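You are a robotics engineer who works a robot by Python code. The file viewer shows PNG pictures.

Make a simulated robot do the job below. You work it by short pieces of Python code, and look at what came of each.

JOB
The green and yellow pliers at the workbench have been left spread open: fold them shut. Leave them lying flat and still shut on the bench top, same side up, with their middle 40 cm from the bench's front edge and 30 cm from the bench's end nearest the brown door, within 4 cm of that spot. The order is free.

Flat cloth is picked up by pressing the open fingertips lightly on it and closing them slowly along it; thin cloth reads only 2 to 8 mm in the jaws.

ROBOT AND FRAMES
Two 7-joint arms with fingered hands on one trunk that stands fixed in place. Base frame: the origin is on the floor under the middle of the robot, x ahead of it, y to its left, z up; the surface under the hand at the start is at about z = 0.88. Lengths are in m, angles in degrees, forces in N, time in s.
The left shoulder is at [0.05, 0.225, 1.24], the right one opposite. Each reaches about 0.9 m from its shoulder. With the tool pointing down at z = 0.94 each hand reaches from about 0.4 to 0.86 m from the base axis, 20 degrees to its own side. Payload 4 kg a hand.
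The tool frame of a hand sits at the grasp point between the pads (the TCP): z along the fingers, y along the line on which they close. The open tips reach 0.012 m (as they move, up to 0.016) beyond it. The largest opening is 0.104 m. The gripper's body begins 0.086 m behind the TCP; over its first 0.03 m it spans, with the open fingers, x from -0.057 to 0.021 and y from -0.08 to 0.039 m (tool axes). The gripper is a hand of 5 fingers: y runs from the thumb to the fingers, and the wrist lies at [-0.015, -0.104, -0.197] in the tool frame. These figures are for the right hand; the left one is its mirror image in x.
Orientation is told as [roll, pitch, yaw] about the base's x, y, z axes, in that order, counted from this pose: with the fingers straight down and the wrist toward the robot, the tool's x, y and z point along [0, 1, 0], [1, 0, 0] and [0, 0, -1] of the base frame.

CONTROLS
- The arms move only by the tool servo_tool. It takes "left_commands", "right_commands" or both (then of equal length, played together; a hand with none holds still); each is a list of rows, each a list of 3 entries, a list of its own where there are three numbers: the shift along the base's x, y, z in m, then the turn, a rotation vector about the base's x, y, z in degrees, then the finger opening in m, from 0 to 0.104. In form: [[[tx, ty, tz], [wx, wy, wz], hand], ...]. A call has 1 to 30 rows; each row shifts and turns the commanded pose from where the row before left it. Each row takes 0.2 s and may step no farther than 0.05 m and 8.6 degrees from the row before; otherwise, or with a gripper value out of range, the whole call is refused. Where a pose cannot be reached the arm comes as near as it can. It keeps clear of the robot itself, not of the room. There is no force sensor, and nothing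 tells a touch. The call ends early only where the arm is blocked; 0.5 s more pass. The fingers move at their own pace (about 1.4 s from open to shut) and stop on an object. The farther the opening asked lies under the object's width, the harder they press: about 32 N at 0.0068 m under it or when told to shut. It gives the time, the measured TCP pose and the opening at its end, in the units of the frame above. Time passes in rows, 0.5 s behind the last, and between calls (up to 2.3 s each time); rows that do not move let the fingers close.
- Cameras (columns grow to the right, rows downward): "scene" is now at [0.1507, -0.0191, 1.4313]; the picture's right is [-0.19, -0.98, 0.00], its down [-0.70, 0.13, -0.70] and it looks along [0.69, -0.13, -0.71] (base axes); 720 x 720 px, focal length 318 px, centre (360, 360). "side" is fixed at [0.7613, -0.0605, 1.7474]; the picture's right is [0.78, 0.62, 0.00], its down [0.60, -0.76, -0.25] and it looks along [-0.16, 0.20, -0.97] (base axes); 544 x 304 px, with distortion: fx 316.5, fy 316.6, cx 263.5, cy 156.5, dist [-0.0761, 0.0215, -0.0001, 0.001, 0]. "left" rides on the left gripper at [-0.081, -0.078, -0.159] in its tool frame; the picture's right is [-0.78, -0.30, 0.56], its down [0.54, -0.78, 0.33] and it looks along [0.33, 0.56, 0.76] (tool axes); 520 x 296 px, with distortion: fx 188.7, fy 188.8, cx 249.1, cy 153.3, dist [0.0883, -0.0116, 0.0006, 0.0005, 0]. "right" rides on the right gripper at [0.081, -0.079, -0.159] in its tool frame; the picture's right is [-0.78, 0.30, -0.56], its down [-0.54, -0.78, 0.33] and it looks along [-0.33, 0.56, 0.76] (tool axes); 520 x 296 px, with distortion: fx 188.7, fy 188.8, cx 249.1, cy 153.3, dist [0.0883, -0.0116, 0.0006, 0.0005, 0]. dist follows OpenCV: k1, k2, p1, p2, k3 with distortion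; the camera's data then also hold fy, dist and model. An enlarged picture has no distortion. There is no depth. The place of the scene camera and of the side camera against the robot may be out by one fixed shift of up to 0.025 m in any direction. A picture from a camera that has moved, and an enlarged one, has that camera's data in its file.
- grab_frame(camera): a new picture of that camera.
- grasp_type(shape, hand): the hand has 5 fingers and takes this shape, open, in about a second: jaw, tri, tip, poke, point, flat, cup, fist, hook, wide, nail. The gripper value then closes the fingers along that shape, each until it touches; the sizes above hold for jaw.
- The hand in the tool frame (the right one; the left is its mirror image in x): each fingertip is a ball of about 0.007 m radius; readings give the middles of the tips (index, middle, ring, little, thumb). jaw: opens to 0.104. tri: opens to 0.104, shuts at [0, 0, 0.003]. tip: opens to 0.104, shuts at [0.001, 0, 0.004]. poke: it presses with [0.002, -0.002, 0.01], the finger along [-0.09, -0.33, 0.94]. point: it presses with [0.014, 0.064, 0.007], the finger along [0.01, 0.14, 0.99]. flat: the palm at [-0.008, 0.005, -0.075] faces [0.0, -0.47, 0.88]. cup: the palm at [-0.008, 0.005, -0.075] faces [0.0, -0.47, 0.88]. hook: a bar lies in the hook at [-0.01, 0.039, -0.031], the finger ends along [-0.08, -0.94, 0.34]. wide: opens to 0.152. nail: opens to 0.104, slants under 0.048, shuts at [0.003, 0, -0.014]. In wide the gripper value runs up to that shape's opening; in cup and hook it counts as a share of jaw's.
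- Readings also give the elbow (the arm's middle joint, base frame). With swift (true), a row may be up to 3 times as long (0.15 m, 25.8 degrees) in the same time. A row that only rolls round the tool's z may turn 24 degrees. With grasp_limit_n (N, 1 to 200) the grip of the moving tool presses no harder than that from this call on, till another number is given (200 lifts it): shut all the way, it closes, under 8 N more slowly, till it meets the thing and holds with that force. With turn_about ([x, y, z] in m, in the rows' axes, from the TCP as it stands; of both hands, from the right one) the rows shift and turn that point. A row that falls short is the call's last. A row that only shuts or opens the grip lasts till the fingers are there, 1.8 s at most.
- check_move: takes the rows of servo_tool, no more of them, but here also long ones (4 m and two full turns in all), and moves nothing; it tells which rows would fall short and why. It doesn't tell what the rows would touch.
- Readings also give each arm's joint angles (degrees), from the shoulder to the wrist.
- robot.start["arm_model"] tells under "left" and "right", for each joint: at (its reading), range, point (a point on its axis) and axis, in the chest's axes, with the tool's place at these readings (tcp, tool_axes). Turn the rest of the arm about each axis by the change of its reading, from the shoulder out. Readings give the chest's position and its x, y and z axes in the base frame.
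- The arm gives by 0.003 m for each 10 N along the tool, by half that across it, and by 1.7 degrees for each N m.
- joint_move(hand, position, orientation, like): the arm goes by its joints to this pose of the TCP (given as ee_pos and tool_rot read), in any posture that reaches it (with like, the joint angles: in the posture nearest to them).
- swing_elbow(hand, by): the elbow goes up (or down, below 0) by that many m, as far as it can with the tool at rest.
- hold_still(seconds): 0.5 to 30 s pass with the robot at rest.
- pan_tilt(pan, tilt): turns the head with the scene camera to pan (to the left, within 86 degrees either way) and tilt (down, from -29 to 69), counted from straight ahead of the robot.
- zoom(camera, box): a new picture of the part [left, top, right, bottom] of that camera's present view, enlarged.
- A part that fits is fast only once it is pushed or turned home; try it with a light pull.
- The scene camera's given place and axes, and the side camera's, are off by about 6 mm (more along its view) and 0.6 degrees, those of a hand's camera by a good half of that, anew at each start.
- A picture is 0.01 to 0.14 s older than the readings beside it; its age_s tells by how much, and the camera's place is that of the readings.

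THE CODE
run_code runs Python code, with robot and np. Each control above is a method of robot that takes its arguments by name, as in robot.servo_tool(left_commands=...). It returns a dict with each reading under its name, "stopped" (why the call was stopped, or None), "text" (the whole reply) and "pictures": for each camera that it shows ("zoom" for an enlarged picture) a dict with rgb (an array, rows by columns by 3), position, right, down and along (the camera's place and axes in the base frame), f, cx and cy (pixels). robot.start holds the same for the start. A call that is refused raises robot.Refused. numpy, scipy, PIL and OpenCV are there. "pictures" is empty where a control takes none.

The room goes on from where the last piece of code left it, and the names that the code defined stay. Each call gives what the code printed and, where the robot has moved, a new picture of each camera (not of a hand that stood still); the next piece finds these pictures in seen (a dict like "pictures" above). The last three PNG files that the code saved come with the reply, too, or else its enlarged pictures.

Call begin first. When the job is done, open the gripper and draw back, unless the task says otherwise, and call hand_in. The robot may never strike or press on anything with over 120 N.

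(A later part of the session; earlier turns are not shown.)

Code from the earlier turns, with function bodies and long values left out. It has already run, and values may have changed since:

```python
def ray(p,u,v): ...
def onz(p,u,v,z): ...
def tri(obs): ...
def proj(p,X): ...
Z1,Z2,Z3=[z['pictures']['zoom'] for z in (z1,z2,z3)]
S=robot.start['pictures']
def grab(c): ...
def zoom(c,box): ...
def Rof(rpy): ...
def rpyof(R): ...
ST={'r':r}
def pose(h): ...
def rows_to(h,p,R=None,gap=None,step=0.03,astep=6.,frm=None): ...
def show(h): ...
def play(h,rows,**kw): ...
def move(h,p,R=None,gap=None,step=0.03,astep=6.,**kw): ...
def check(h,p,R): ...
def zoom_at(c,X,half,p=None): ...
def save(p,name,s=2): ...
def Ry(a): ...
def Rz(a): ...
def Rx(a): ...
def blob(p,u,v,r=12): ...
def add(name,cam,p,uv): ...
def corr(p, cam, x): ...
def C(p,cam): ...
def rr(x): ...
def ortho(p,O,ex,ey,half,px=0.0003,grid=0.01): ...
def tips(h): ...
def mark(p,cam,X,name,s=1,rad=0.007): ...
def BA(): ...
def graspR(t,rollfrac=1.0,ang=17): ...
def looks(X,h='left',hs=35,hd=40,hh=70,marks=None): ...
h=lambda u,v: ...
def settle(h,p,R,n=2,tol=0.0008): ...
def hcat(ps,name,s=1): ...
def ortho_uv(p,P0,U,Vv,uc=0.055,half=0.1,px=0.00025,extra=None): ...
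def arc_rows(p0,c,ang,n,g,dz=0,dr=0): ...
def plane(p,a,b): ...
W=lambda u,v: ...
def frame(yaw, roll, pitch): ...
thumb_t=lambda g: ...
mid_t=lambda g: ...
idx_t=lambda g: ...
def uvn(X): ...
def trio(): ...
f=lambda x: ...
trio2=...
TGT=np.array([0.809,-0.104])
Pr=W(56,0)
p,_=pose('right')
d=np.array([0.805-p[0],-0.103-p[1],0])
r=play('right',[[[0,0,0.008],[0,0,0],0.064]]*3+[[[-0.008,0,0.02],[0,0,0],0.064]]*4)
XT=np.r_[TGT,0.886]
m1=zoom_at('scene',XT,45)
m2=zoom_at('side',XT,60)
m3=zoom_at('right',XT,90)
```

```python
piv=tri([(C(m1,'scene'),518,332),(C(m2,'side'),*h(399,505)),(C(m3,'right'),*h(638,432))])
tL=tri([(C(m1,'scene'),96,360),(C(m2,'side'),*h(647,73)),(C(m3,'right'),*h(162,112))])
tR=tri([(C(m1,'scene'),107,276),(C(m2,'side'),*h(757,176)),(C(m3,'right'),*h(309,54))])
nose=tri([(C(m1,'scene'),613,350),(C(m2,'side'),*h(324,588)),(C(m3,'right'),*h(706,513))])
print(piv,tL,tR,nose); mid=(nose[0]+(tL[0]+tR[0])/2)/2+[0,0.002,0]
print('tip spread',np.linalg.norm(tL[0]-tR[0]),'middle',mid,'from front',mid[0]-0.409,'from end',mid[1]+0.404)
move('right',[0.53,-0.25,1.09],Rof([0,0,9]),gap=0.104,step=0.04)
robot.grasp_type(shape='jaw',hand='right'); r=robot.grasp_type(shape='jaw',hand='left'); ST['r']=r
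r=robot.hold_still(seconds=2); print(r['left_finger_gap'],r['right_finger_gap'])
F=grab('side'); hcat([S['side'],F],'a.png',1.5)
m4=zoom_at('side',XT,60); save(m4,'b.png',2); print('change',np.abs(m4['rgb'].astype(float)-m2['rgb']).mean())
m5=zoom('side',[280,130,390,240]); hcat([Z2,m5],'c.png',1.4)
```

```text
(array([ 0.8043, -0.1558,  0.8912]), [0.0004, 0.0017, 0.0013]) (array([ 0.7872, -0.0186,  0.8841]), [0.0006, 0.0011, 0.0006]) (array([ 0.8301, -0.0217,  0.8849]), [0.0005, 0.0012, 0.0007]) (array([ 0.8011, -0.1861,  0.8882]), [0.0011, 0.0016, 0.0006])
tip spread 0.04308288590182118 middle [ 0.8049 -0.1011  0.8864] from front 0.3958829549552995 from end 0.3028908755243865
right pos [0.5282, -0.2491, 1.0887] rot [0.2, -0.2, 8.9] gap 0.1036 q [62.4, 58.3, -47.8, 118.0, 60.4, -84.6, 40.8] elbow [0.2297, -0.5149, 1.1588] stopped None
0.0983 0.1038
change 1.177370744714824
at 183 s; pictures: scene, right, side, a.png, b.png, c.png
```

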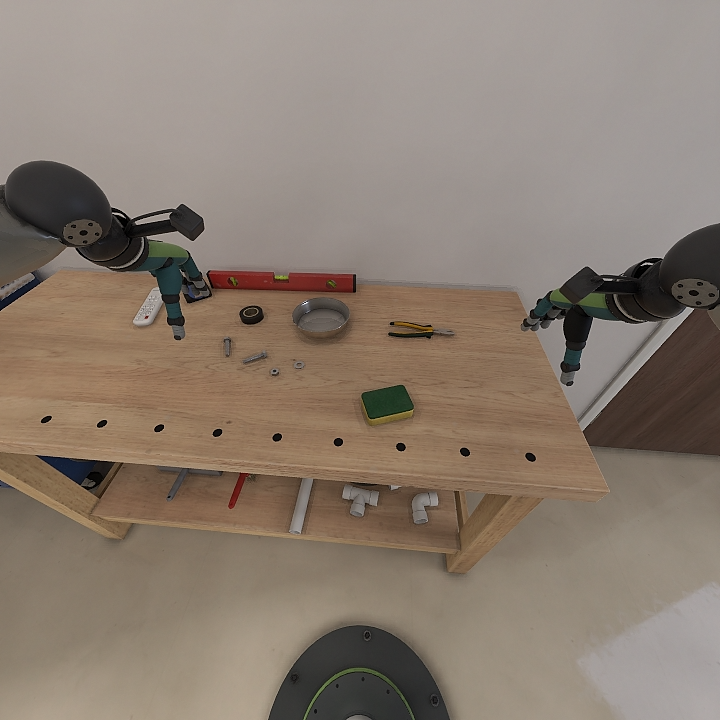

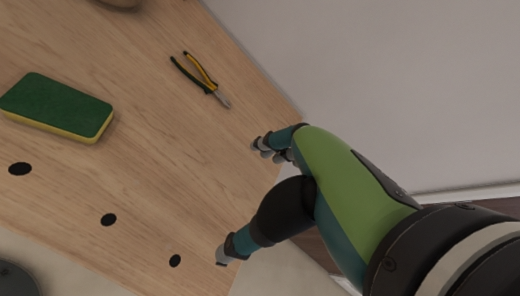

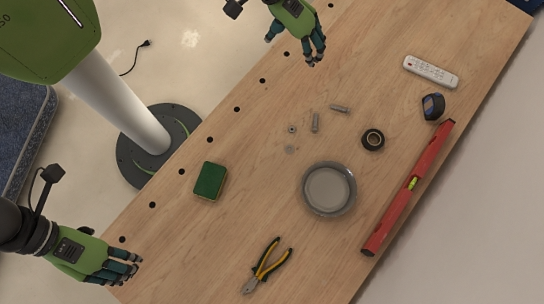

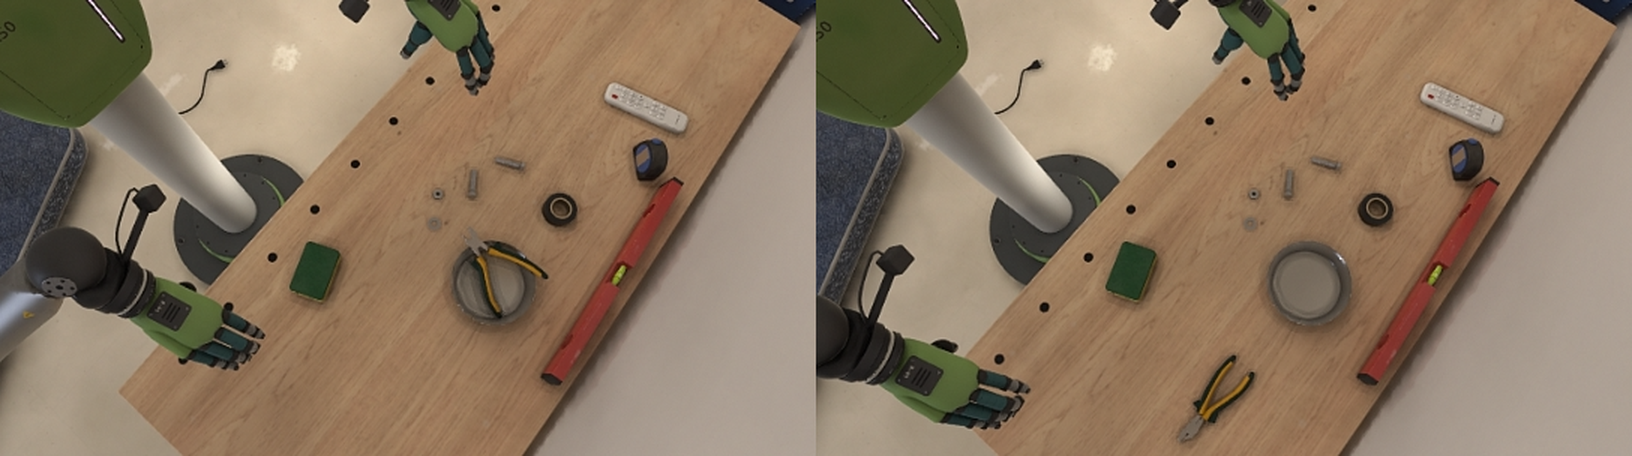

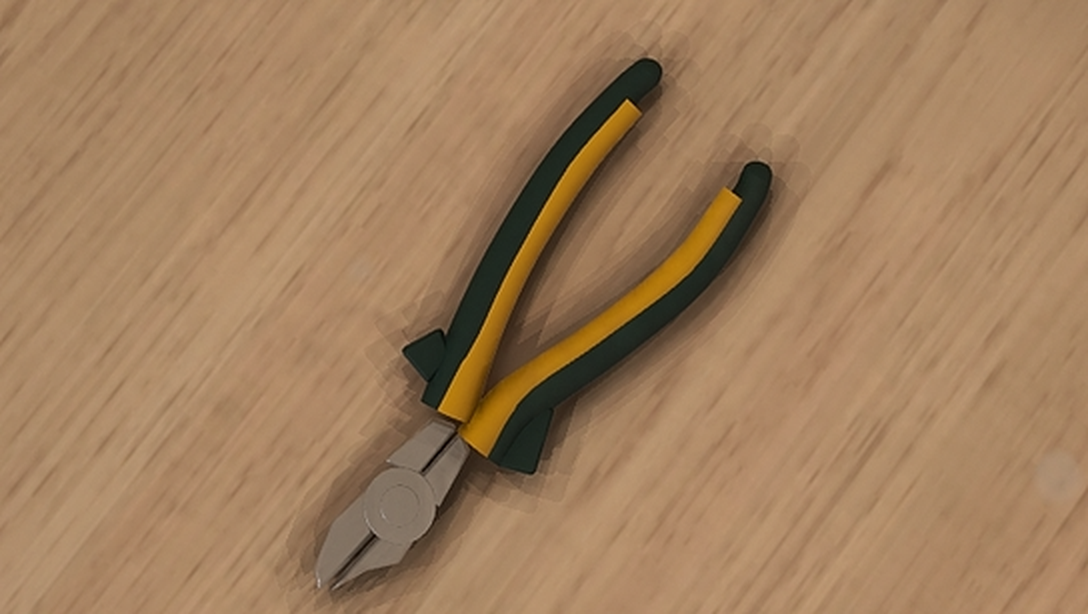

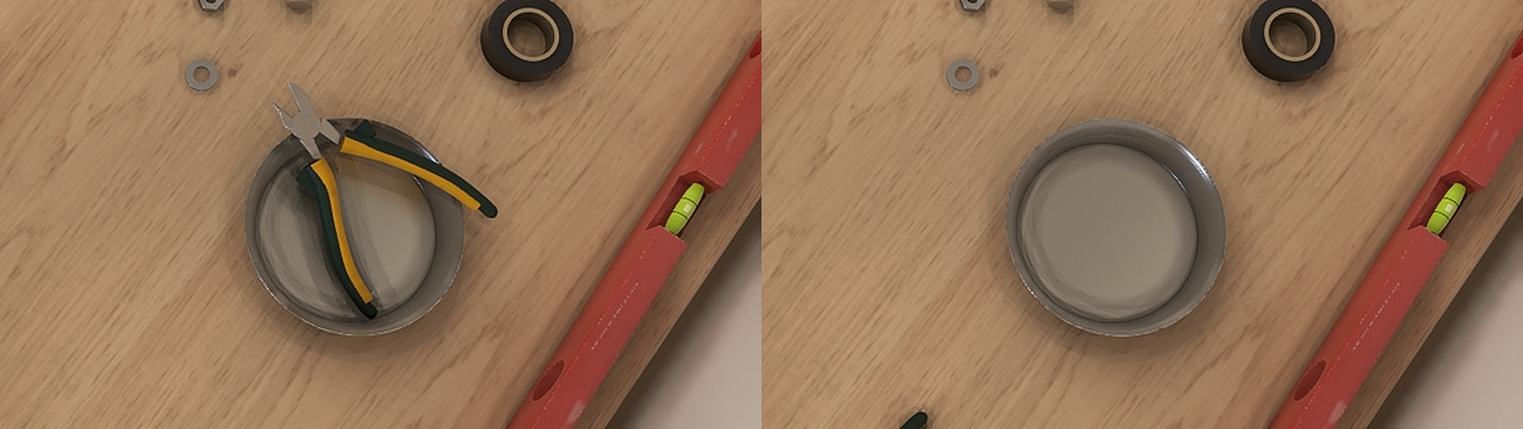

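Request:
hand_in()

```text
Handed in.
```

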